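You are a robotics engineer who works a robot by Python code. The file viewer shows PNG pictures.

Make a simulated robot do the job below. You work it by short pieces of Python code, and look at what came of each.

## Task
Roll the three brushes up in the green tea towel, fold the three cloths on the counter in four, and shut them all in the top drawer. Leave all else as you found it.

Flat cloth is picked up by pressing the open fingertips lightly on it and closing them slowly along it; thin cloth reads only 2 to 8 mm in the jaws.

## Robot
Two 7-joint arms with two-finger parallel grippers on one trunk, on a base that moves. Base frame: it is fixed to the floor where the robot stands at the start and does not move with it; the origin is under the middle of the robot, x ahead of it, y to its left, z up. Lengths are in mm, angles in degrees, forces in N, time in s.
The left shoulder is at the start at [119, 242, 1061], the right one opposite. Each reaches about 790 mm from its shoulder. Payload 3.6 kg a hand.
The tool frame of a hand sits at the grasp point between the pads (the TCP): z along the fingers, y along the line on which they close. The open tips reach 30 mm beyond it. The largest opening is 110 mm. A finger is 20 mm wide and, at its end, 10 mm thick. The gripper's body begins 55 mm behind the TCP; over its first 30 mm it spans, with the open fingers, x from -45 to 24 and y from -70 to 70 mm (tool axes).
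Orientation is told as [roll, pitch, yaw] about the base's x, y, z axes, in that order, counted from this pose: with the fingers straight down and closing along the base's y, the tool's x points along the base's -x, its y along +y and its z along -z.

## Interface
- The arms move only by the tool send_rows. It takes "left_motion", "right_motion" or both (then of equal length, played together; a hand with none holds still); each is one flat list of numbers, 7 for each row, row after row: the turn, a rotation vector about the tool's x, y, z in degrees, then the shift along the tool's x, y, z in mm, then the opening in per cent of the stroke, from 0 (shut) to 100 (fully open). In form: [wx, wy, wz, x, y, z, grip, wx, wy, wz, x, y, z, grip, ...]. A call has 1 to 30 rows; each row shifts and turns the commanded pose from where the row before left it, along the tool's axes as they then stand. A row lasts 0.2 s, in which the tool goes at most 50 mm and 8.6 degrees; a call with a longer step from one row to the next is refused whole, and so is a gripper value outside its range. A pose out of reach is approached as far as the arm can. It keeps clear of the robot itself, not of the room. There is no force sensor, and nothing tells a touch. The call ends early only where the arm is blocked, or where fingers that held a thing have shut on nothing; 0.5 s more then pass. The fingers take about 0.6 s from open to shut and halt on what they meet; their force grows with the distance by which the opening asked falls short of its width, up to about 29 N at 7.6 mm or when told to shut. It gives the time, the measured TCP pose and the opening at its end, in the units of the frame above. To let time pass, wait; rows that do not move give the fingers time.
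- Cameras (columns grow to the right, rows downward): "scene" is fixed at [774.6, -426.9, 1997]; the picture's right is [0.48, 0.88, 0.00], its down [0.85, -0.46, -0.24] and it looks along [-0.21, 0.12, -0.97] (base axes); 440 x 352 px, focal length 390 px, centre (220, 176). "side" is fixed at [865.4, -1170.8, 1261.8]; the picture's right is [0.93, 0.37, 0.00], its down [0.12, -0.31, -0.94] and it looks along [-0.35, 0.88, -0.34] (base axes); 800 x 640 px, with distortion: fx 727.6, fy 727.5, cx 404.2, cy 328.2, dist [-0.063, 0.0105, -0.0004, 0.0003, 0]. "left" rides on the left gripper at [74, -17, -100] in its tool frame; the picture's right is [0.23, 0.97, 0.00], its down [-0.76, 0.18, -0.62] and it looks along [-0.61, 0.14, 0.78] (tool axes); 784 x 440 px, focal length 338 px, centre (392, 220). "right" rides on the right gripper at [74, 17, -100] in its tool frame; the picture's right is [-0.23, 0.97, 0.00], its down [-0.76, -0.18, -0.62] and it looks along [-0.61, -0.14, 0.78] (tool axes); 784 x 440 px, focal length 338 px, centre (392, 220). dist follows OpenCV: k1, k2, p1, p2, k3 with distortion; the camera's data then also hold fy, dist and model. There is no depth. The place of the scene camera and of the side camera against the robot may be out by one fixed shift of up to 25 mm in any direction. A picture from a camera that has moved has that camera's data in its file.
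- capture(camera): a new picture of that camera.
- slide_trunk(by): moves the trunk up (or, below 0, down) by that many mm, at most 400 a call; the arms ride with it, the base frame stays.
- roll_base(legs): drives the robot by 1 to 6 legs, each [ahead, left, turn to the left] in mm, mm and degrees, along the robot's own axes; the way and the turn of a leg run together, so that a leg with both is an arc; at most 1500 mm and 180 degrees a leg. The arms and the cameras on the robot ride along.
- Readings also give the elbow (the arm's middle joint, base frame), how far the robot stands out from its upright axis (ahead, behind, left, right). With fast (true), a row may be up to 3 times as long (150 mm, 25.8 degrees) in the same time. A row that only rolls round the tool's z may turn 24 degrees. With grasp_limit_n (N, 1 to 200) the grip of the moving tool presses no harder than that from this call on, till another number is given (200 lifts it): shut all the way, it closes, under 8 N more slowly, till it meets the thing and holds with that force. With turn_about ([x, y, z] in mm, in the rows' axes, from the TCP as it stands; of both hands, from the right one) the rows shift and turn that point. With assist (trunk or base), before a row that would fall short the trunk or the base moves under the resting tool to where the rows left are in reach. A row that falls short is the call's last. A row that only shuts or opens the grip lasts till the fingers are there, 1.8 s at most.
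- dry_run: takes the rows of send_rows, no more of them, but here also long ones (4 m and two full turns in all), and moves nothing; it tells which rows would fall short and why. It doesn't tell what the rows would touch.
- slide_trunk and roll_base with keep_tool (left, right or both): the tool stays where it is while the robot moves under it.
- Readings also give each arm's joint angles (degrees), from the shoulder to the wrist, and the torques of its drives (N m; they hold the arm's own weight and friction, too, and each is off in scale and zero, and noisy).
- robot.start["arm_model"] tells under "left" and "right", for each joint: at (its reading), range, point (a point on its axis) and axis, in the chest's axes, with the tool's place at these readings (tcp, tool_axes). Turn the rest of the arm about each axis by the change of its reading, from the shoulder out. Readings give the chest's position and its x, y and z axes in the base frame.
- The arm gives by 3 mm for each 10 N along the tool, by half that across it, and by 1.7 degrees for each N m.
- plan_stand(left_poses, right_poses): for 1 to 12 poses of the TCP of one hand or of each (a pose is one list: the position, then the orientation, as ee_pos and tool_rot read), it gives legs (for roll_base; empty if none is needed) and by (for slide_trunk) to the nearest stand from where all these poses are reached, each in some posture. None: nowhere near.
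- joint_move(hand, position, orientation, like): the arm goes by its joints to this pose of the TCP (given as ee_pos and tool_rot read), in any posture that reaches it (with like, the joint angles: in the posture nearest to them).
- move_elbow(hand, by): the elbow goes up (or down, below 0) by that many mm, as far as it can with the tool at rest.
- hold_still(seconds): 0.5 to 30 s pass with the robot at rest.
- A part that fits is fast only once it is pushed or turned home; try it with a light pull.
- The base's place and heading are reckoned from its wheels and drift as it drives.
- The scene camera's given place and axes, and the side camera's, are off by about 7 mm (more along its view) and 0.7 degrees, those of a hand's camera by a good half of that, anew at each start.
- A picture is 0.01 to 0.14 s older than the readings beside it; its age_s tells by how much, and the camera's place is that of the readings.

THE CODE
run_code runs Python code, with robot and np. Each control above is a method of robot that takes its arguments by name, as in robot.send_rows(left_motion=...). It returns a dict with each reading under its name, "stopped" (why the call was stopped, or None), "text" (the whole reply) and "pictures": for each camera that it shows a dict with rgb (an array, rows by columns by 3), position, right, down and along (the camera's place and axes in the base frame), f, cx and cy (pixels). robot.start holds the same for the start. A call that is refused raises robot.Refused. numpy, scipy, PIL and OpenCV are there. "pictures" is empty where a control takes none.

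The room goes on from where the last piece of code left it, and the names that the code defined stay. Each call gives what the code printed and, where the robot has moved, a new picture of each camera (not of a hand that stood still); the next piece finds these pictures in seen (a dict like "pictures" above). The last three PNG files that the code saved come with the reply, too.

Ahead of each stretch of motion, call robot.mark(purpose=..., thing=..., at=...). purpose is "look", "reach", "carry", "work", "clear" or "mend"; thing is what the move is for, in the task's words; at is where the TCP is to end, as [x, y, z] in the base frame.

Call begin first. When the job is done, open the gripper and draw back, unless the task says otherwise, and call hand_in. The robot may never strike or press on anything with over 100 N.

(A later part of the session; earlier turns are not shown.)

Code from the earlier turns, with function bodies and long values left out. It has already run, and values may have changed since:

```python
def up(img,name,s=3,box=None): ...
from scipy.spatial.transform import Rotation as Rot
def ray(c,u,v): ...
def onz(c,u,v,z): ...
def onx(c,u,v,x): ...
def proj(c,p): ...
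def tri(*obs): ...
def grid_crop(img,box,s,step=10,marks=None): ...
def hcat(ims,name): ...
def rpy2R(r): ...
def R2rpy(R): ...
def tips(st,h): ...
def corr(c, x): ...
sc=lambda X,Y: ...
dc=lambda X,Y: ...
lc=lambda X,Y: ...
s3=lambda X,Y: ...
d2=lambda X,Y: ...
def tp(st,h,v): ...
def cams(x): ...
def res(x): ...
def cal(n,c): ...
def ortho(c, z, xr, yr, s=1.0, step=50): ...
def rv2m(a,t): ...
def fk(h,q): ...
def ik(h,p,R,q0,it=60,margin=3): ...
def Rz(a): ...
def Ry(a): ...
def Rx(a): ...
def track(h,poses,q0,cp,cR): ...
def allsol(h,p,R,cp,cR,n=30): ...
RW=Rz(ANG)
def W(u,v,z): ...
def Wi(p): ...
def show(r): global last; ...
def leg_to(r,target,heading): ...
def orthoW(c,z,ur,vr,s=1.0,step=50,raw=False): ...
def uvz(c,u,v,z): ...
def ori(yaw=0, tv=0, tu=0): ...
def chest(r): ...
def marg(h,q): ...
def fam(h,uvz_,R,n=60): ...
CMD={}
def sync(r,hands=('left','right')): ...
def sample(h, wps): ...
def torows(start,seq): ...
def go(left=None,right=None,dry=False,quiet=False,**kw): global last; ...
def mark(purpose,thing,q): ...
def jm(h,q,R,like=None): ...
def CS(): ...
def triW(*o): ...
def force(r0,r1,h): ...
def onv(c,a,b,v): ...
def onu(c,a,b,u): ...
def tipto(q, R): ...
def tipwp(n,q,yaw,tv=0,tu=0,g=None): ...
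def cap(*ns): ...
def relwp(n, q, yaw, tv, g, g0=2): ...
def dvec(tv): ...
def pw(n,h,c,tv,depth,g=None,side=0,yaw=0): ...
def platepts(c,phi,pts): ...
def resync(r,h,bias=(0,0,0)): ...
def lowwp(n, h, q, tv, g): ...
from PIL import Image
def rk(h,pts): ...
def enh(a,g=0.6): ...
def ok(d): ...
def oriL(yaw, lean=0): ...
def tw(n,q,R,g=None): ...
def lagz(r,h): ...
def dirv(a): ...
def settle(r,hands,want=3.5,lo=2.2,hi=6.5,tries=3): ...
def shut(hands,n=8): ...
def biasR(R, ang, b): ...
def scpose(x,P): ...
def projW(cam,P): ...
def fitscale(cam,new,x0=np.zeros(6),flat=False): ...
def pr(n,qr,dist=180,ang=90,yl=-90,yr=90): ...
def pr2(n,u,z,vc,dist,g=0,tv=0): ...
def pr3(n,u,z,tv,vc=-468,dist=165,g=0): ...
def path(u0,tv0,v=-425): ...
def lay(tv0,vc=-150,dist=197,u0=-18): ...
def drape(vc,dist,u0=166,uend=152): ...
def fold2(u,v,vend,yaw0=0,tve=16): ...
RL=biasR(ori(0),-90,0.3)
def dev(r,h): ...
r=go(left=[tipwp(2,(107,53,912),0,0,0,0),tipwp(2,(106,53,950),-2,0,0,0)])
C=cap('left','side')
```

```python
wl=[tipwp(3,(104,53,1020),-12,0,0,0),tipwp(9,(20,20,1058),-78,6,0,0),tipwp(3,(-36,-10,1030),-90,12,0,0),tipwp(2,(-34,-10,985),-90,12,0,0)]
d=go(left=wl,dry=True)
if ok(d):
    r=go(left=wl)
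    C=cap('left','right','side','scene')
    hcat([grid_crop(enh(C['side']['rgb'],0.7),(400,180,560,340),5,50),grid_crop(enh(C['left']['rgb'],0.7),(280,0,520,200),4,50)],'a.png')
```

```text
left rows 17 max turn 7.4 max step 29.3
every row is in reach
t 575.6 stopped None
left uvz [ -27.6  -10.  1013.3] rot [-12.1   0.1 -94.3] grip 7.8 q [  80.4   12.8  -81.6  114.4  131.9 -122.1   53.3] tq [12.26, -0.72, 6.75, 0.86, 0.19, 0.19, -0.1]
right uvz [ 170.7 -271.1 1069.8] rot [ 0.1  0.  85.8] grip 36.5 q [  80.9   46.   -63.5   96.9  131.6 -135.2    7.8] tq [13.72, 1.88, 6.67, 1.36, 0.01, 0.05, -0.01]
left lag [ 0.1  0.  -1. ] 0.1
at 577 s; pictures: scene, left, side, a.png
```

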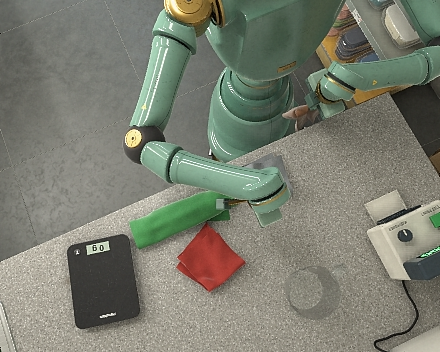

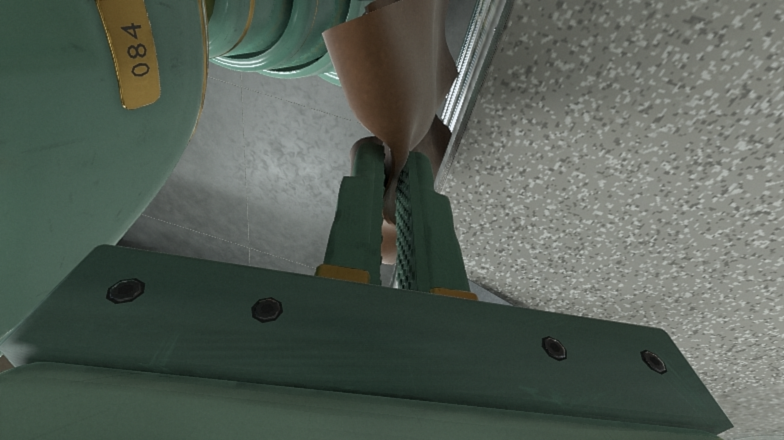

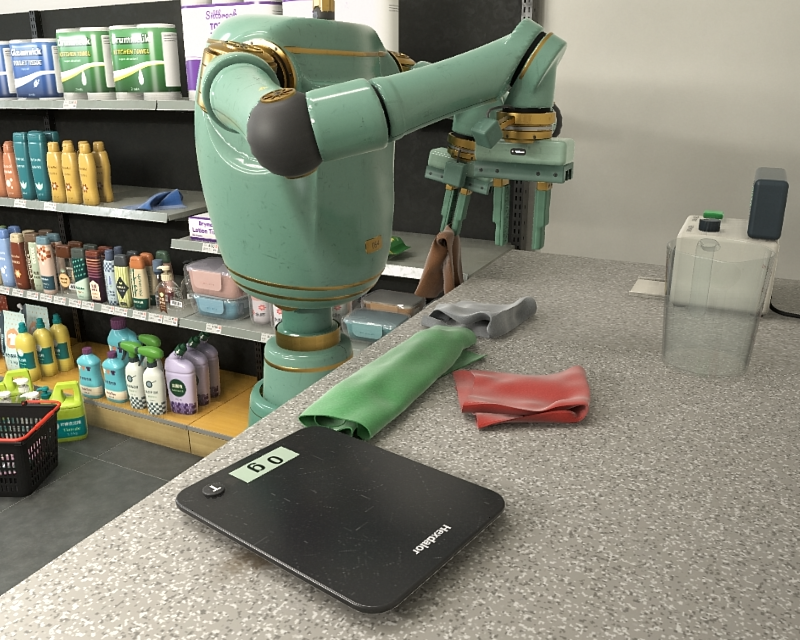

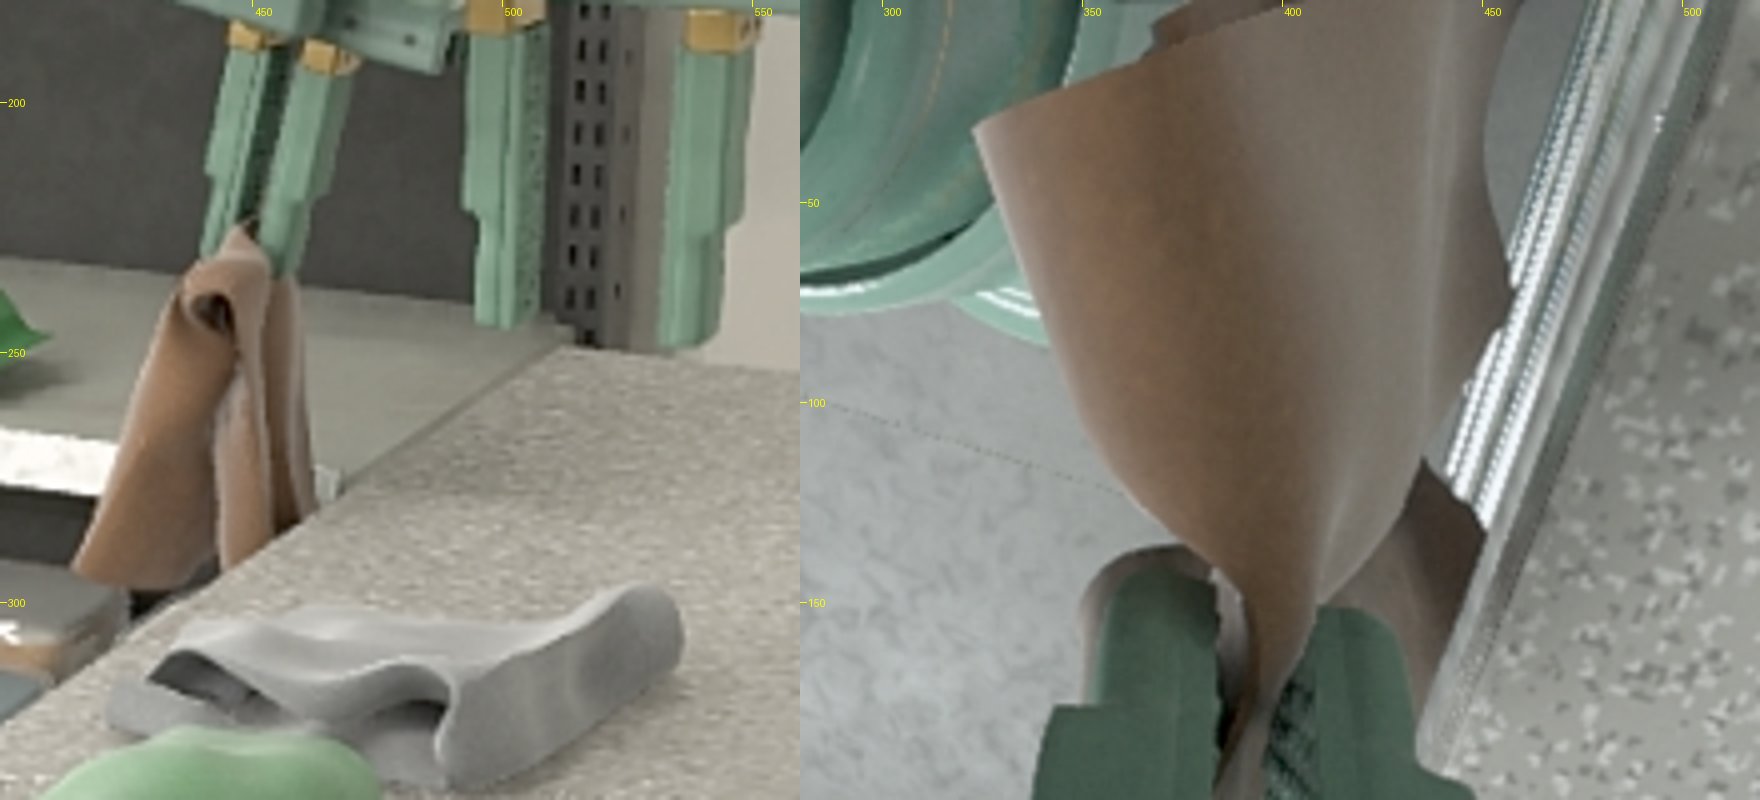

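```python
wl=[tipwp(3,(28,-10,970),-90,15,0,0),tipwp(3,(82,-10,940),-90,17,0,0),tipwp(3,(132,-10,921),-90,18,0,0)]
r=go(left=wl)
C=cap('left','right','side','scene')
hcat([grid_crop(enh(C['side']['rgb'],0.7),(440,220,600,330),6,50),orthoW(C['left'],909,(-20,200),(-120,100),3.5,20)],'a.png')
```

```text
t 579.0 stopped None
left uvz [141.6 -10.1 948.3] rot [-18.1   0.  -94.4] grip 7.8 q [  73.1    1.8  -71.2   63.6  124.9 -131.7   17.2] tq [15.48, -1.6, 5.51, 2.65, 0.13, 0.12, -0.07]
right uvz [ 170.8 -271.2 1069.4] rot [ 0.2  0.  85.8] grip 36.5 q [  80.7   45.9  -63.5   96.9  131.4 -135.2    7.7] tq [14.42, 1.8, 6.68, 1.51, 0.07, -0.01, 0.02]
left lag [ 0.4 -0.1 -1.2] 0.2
at 579 s; pictures: scene, left, side, a.png
```

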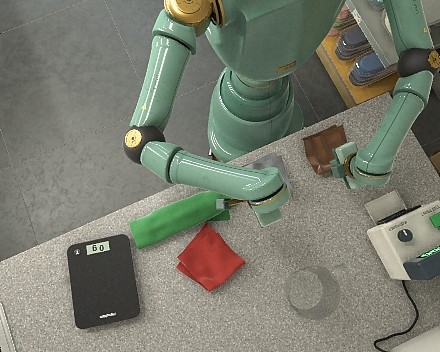

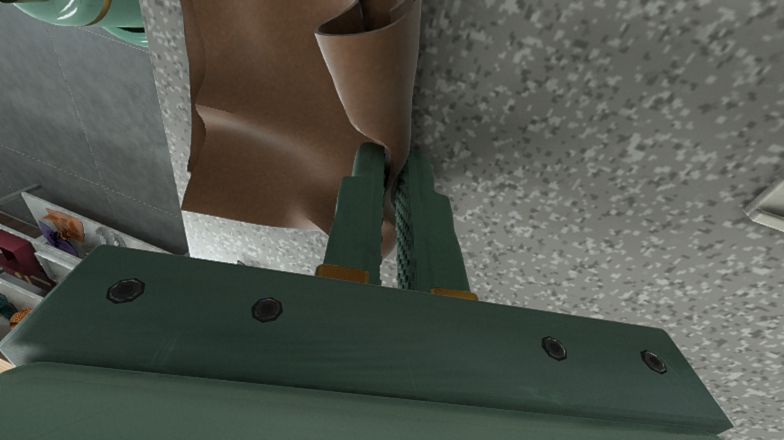

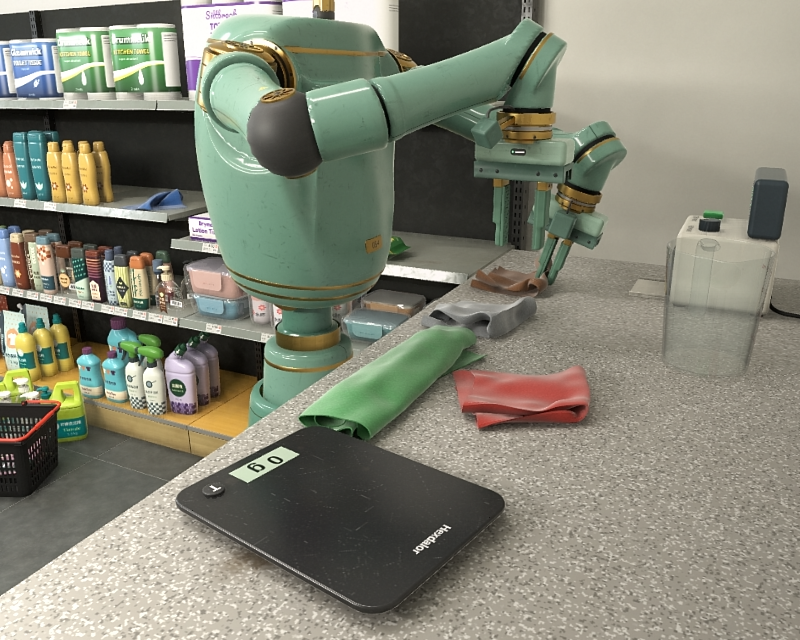

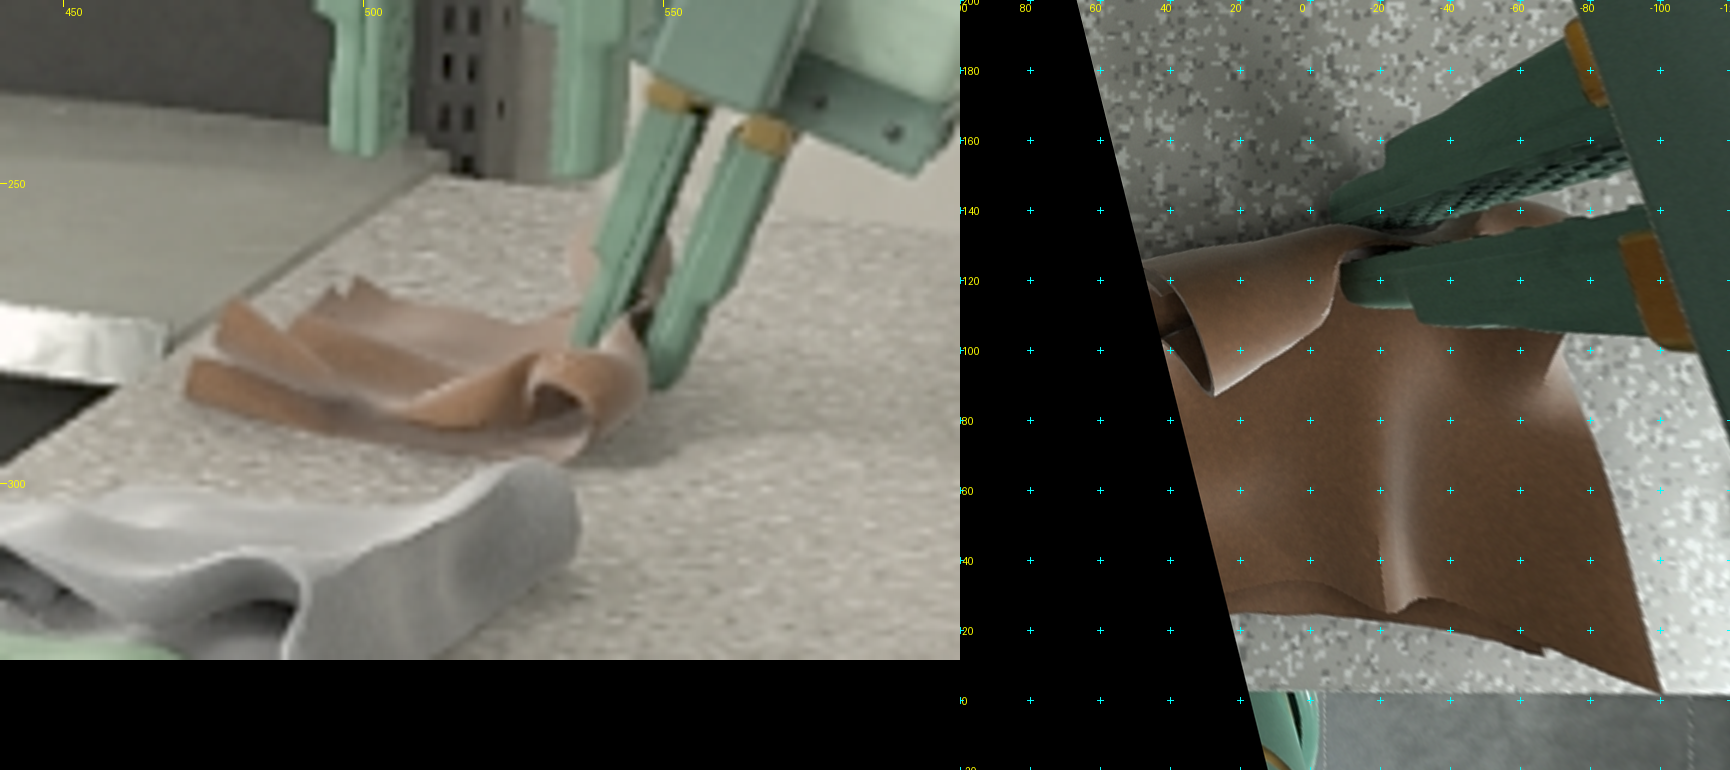

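```python
mark('clear','brown cloth',(150,-30,1050))
w=[tipwp(3,(152,-10,920),-90,18,0,24),tipwp(1,(162,-10,922),-90,17,0,28),tipwp(2,(168,-10,958),-90,10,0,28),tipwp(3,(140,-30,1025),-90,0,0,36)]
d=go(left=w,dry=True)
if ok(d):
    r=go(left=w)
    C=cap('scene','side','left','right')
    hcat([grid_crop(enh(C['side']['rgb'],0.7),(440,220,600,330),6,50),orthoW(C['left'],912,(-20,200),(-120,100),3.5,20)],'a.png')
    orthoW(C['scene'],912,(-20,320),(-620,120),2,50).save('b.png')
```

```text
left rows 9 max turn 3.5 max step 31.3
every row is in reach
t 581.4 stopped None
left uvz [ 138.9  -30.3 1054.1] rot [  0.1   0.3 -94.3] grip 36.5 q [  84.9    4.9  -73.    83.4  124.6 -131.8   33.1] tq [14.99, -1.49, 6.72, 0.57, 0.12, -0.13, -0.18]
right uvz [ 170.8 -271.2 1069.6] rot [ 0.2  0.  85.8] grip 36.5 q [  81.    46.   -63.6   97.   131.7 -135.3    7.9] tq [14.09, 1.99, 6.46, 1.76, 0.1, 0.0, 0.04]
left lag [-1.1 -0.3 -0.9] 0.3
at 581 s; pictures: scene, left, side, a.png, b.png
```

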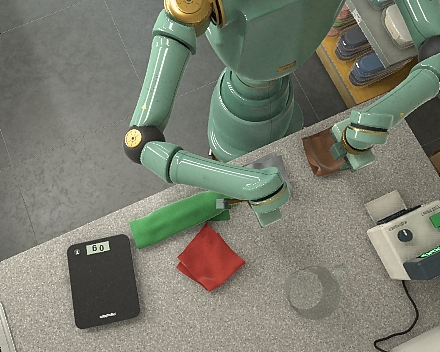

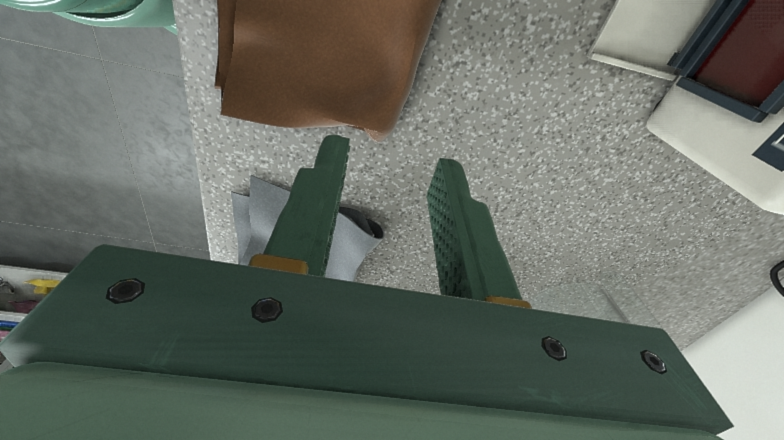

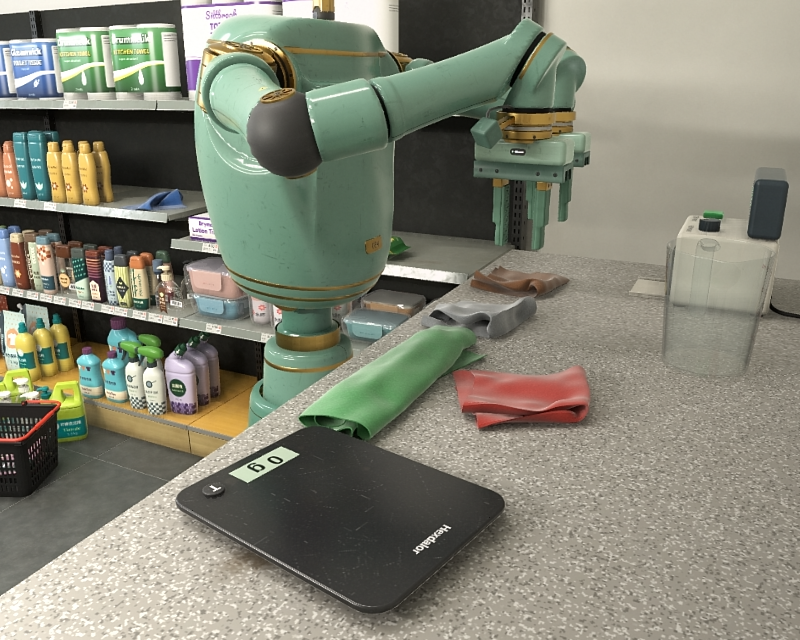

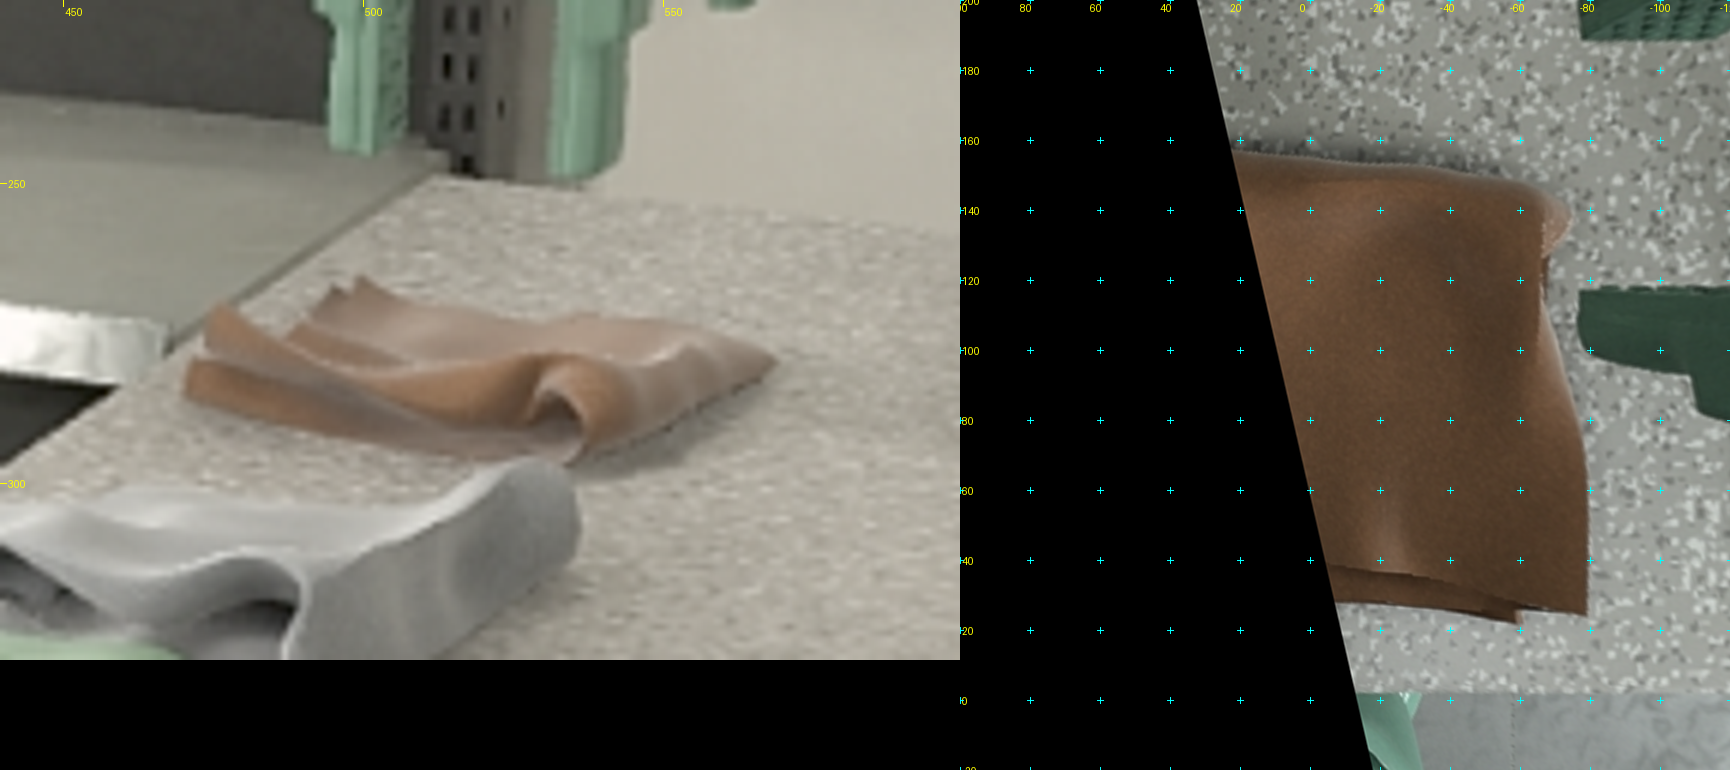

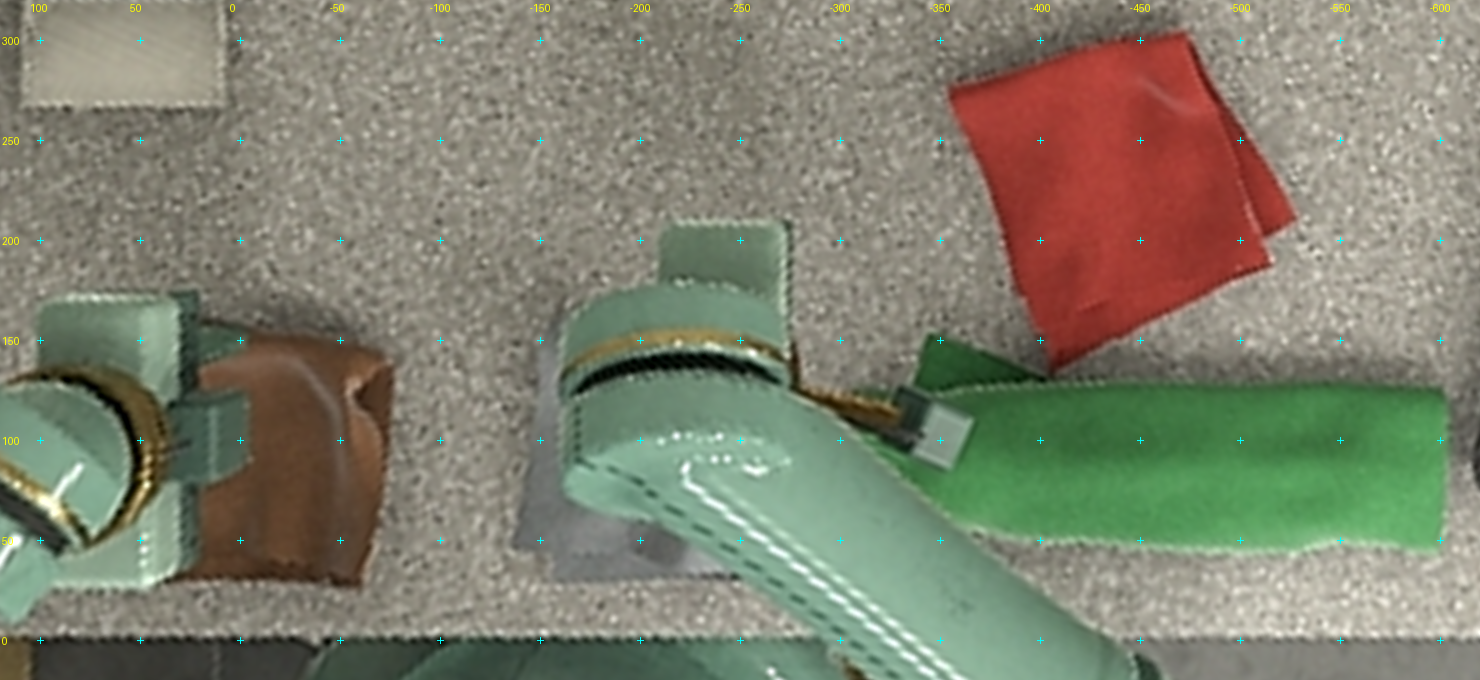

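```python
mark('reach','red cloth',(280,-417,990))
leg=leg_to(r,W(-318,-190,0)[:2],-4.28);print(leg)
r=robot.roll_base(legs=[leg]);print(r['stopped'],r['robot x, y, heading'],Wi([*r['robot x, y, heading'][:2],0]));show(r)
resync(r,'left');resync(r,'right')
wr=[tipwp(4,(255,-425,1000),100,0,0,46),tipwp(2,(274,-420,965),103,0,0,46)]
d=go(right=wr,dry=True)
if ok(d):
    r=go(right=wr)
    C=cap('scene','side','left','right')
    hcat([orthoW(C['right'],915,(120,340),(-540,-320),3.5,20),grid_crop(enh(C['side']['rgb'],0.7),(440,330,620,440),5,50)],'a.png')
```

```text
[9.897211982063506, -181.30521663535967, 0.019999999999999574]
None [193.4, -168.6, -4.2] [-317.4 -192.8    0. ]
t 582.9 stopped None
left uvz [ 150.5 -216.5 1053.5] rot [ -0.1   0.5 -94.2] grip 36.5 q [  84.9    4.8  -73.    83.1  124.8 -131.9   33. ] tq [14.92, -0.5, 6.69, 0.45, 0.1, -0.19, -0.15]
right uvz [ 182.2 -457.5 1068.4] rot [ 0.2 -0.2 85.9] grip 36.5 q [  80.9   46.   -63.5   97.   131.6 -135.2    7.8] tq [13.92, 0.8, 6.88, 1.81, 0.16, 0.09, -0.01]
right rows 6 max turn 2.5 max step 27.2
every row is in reach
t 584.4 stopped None
left uvz [ 150.  -213.3 1054. ] rot [ -0.1   0.3 -94.2] grip 36.5 q [  85.     4.8  -73.    83.1  124.8 -131.9   33. ] tq [14.52, -0.81, 6.88, 0.61, 0.04, -0.04, -0.18]
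right uvz [ 273.3 -416.5  995.4] rot [ 0.3  0.1 98.6] grip 46.4 q [  73.9   25.2  -55.6   66.1  107.5 -129.   -24.8] tq [16.35, 1.56, 5.35, 3.99, -0.06, 0.14, 0.08]
right lag [-0.7  3.5  0.4] 0.3
at 584 s; pictures: scene, right, left, side, a.png
```

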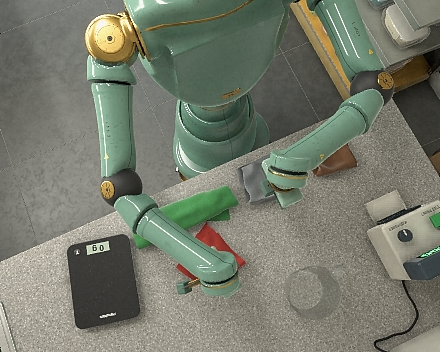

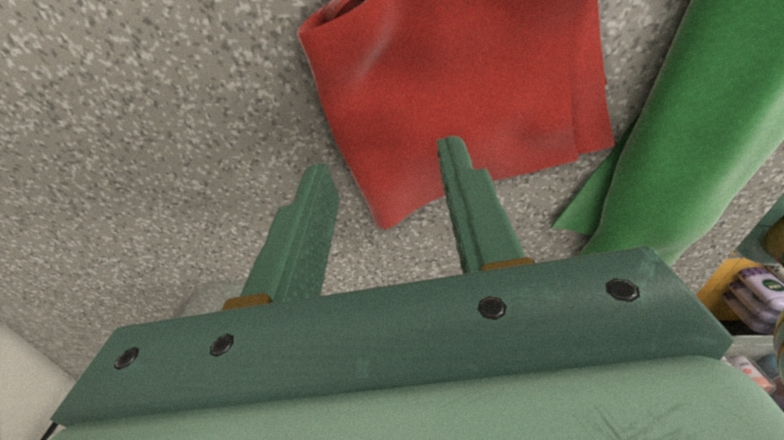

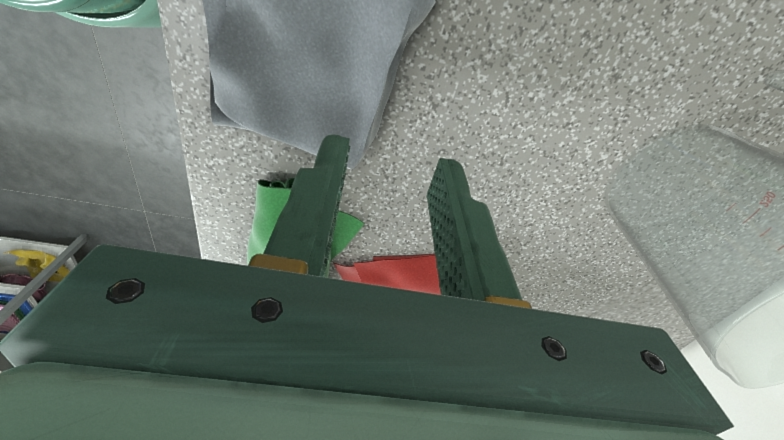

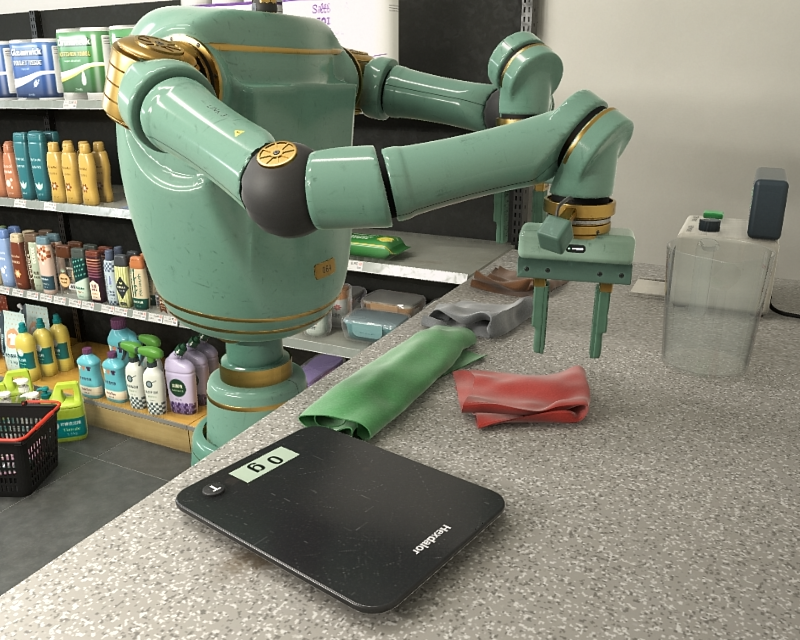

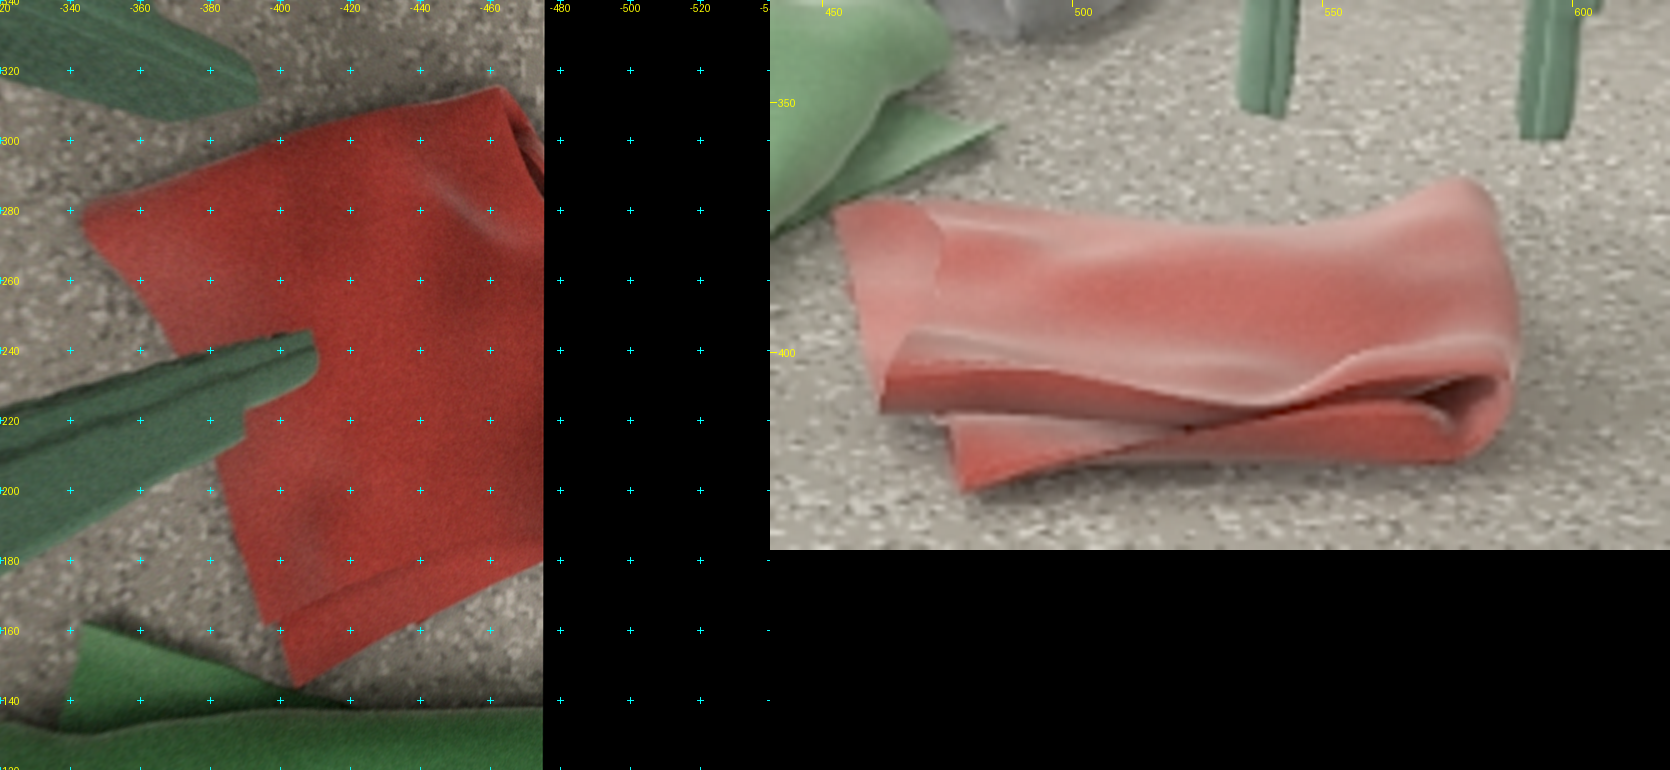

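```python
resync(r,'left',(0,0,-0.3));resync(r,'right',(0,-0.4,0))
RR=biasR(ori(106),16,3.0)
r=go(right=[tw(2,(285,-413,935),RR,47),tw(2,(285,-413,908.5),RR,47)])
print(dev(r,'right').round(2).tolist())
C=cap('right','side');a=grid_crop(enh(C['side']['rgb'],0.7),(500,330,620,440),5,50)
r=go(right=[(8,None,None,0),(2,None,None,0)])
C=cap('right','side');hcat([a,grid_crop(enh(C['side']['rgb'],0.7),(440,330,620,440),5,50)],'a.png')
```

```text
t 585.6 stopped None
left uvz [ 148.6 -213.1 1054.6] rot [  0.    0.2 -94.2] grip 36.5 q [  84.9    4.8  -73.    83.1  124.7 -131.8   32.9] tq [14.02, -0.52, 6.38, 0.65, -0.08, 0.03, -0.2]
right uvz [ 287.  -413.2  943.2] rot [  2.9   0.1 101.9] grip 46.2 q [  72.    18.5  -54.9   51.7   97.4 -121.1  -39.9] tq [13.17, 0.4, 2.4, 2.44, 0.09, 0.21, 0.0]
right lag [ 0.5 -0.7  4.7] 0.2
[-0.07, -0.12, 0.18]
t 588.3 stopped None
left uvz [ 149.1 -213.1 1054.3] rot [  0.    0.2 -94.2] grip 36.5 q [  84.9    4.8  -73.    83.1  124.7 -131.9   33. ] tq [14.79, -0.91, 6.75, 1.26, 0.02, -0.02, -0.14]
right uvz [ 287.4 -412.5  944.1] rot [  2.2   0.1 101.9] grip 3.0 q [  71.6   19.1  -54.8   53.3   97.3 -120.8  -39.4] tq [10.67, 1.91, 1.81, 1.61, -0.06, -0.27, 0.04]
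right lag [0.9 0.1 5.6] 0.8
at 588 s; pictures: scene, right, side, a.png
```

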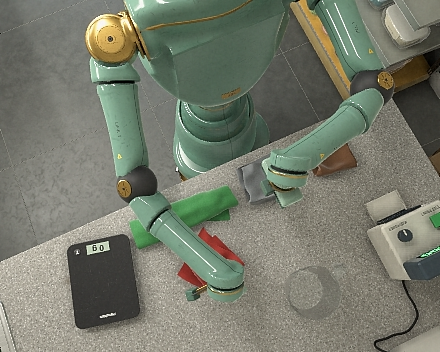

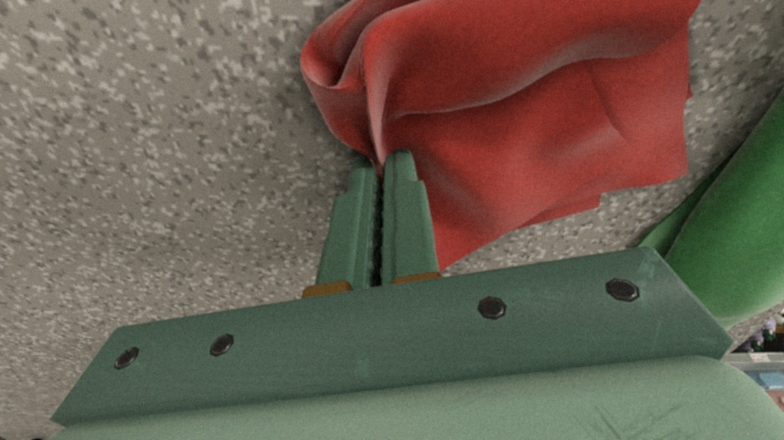

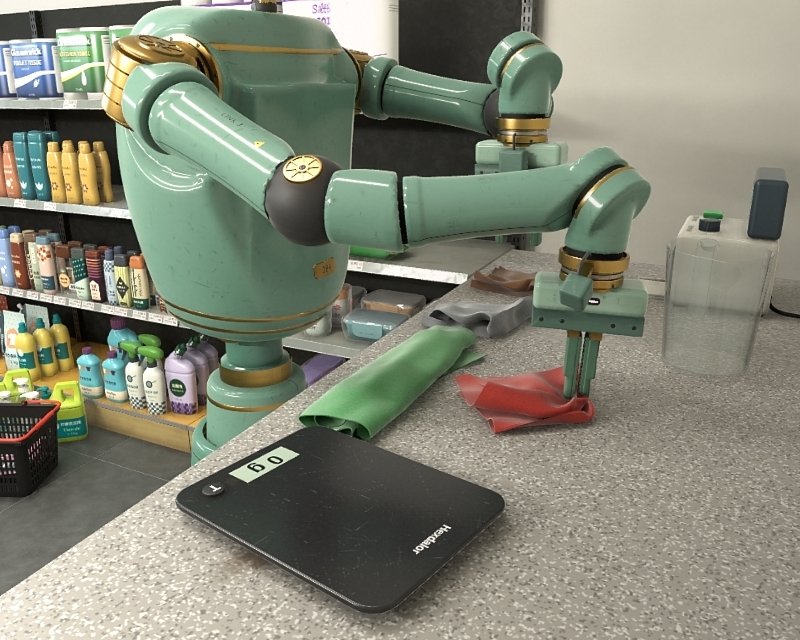

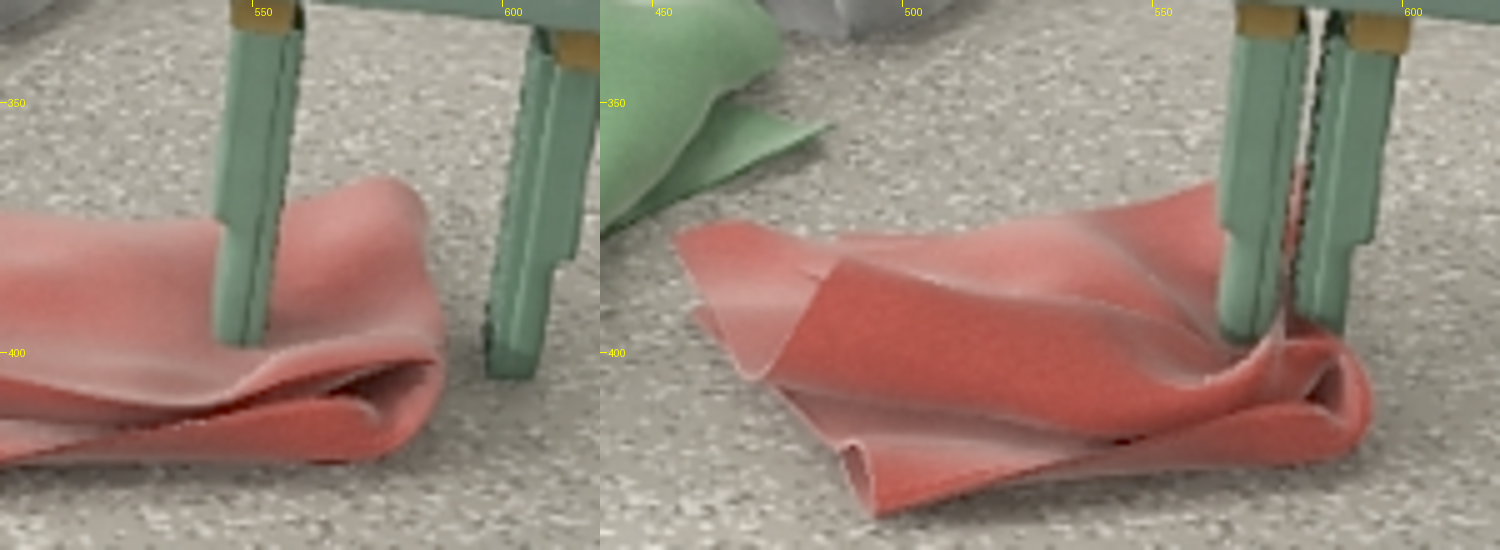

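```python
mark('carry','red cloth',(230,-430,1100))
r=go(right=[tipwp(2,(285,-413,920),106,0,0,0),tipwp(2,(280,-414,950),106,0,0,0)])
C=cap('right','side');hcat([grid_crop(enh(C['right']['rgb'],0.7),(260,0,620,260),2.3,50),grid_crop(enh(C['side']['rgb'],0.7),(440,320,620,440),5,50)],'a.png')
```

```text
t 589.5 stopped None
left uvz [ 149.9 -213.6 1054.1] rot [ -0.1   0.3 -94.2] grip 36.5 q [  85.     4.8  -73.    83.1  124.8 -131.9   33. ] tq [14.42, -1.14, 6.82, 0.55, -0.01, -0.07, -0.11]
right uvz [ 279.8 -414.6  981.3] rot [ -0.5   0.1 101.9] grip 2.7 q [  72.6   23.8  -54.6   63.8  103.  -125.8  -31.7] tq [17.44, 0.88, 4.84, 3.93, 0.12, -0.08, 0.02]
right lag [-0.2 -0.6  1.3] 0.5
at 590 s; pictures: scene, right, side, a.png
```

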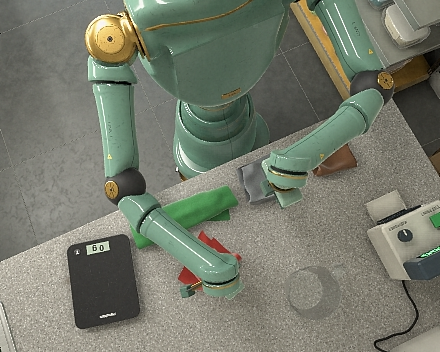

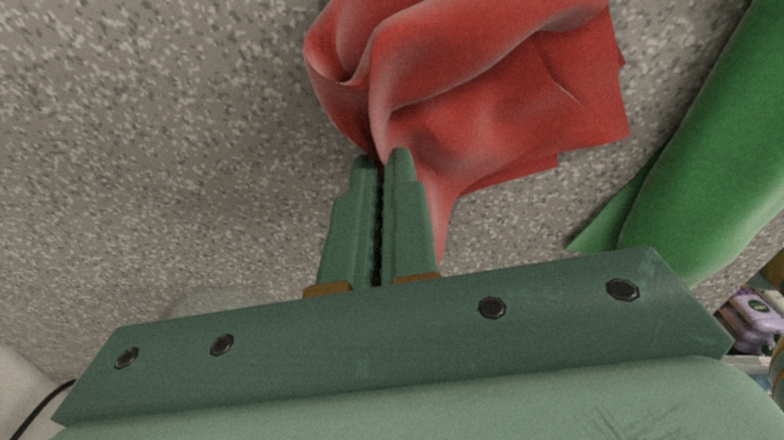

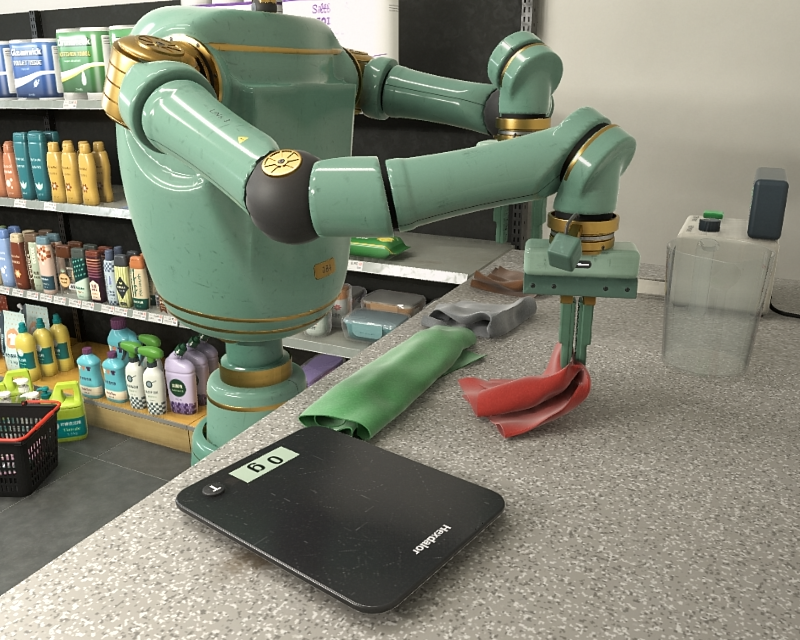

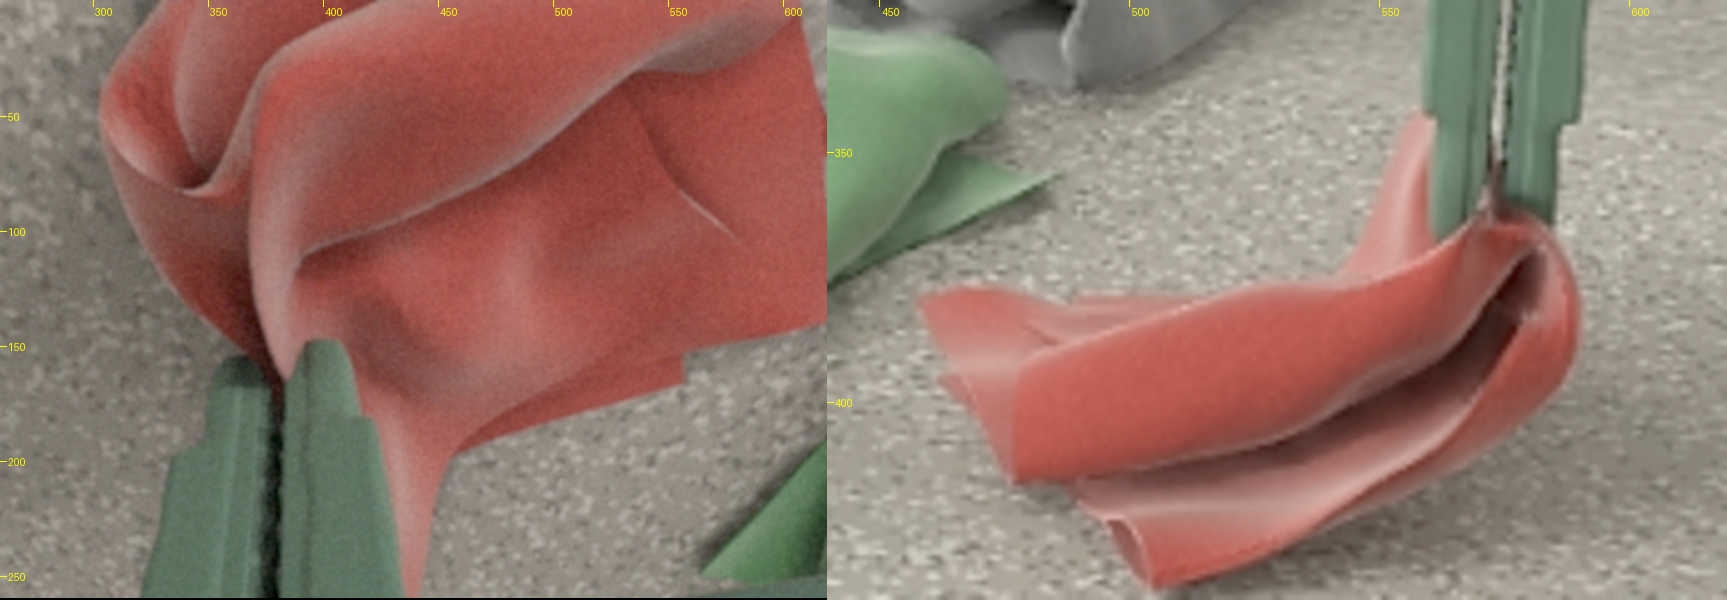

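```python
C=cap('left','right','side','scene')
hcat([grid_crop(enh(C['left']['rgb'],0.7),(300,180,560,330),4,50),grid_crop(enh(C['scene']['rgb'],0.7),(165,215,265,310),7,10)],'a.png')
```

```text
at 590 s; pictures: a.png
```

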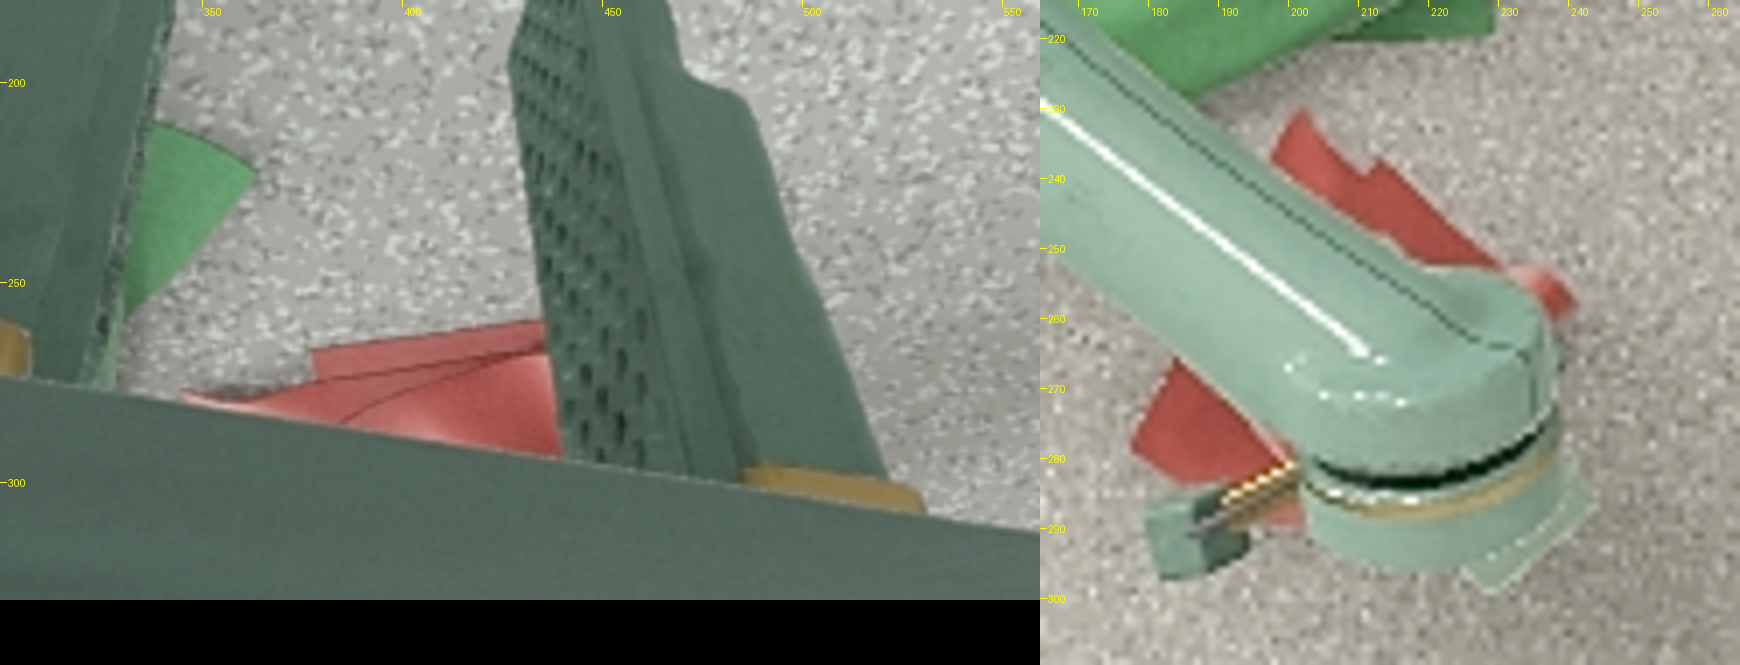

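```python
r=go(right=[tipwp(3,(262,-420,992),106,0,0,0)])
C=cap('right','side','left','scene');hcat([grid_crop(enh(C['right']['rgb'],0.7),(260,0,620,260),2.3,50),grid_crop(enh(C['side']['rgb'],0.7),(440,300,620,440),5,50)],'a.png')
hcat([grid_crop(enh(C['left']['rgb'],0.7),(300,180,560,330),4,50),grid_crop(enh(C['scene']['rgb'],0.7),(165,215,265,310),7,10)],'b.png')
```

```text
t 590.6 stopped None
left uvz [ 149.8 -213.7 1054. ] rot [ -0.1   0.3 -94.2] grip 36.5 q [  85.     4.8  -73.    83.1  124.8 -131.9   33. ] tq [14.7, -0.96, 6.69, 0.85, -0.03, 0.0, -0.15]
right uvz [ 262.3 -421.9 1022.7] rot [ -0.4   0.1 101.9] grip 2.7 q [  75.1   28.2  -55.2   72.1  113.4 -134.1  -21.9] tq [16.9, 1.07, 5.38, 3.44, 0.08, -0.01, -0.03]
right lag [ 0.3 -1.9  0.7] 0.5
at 591 s; pictures: scene, right, side, a.png, b.png
```

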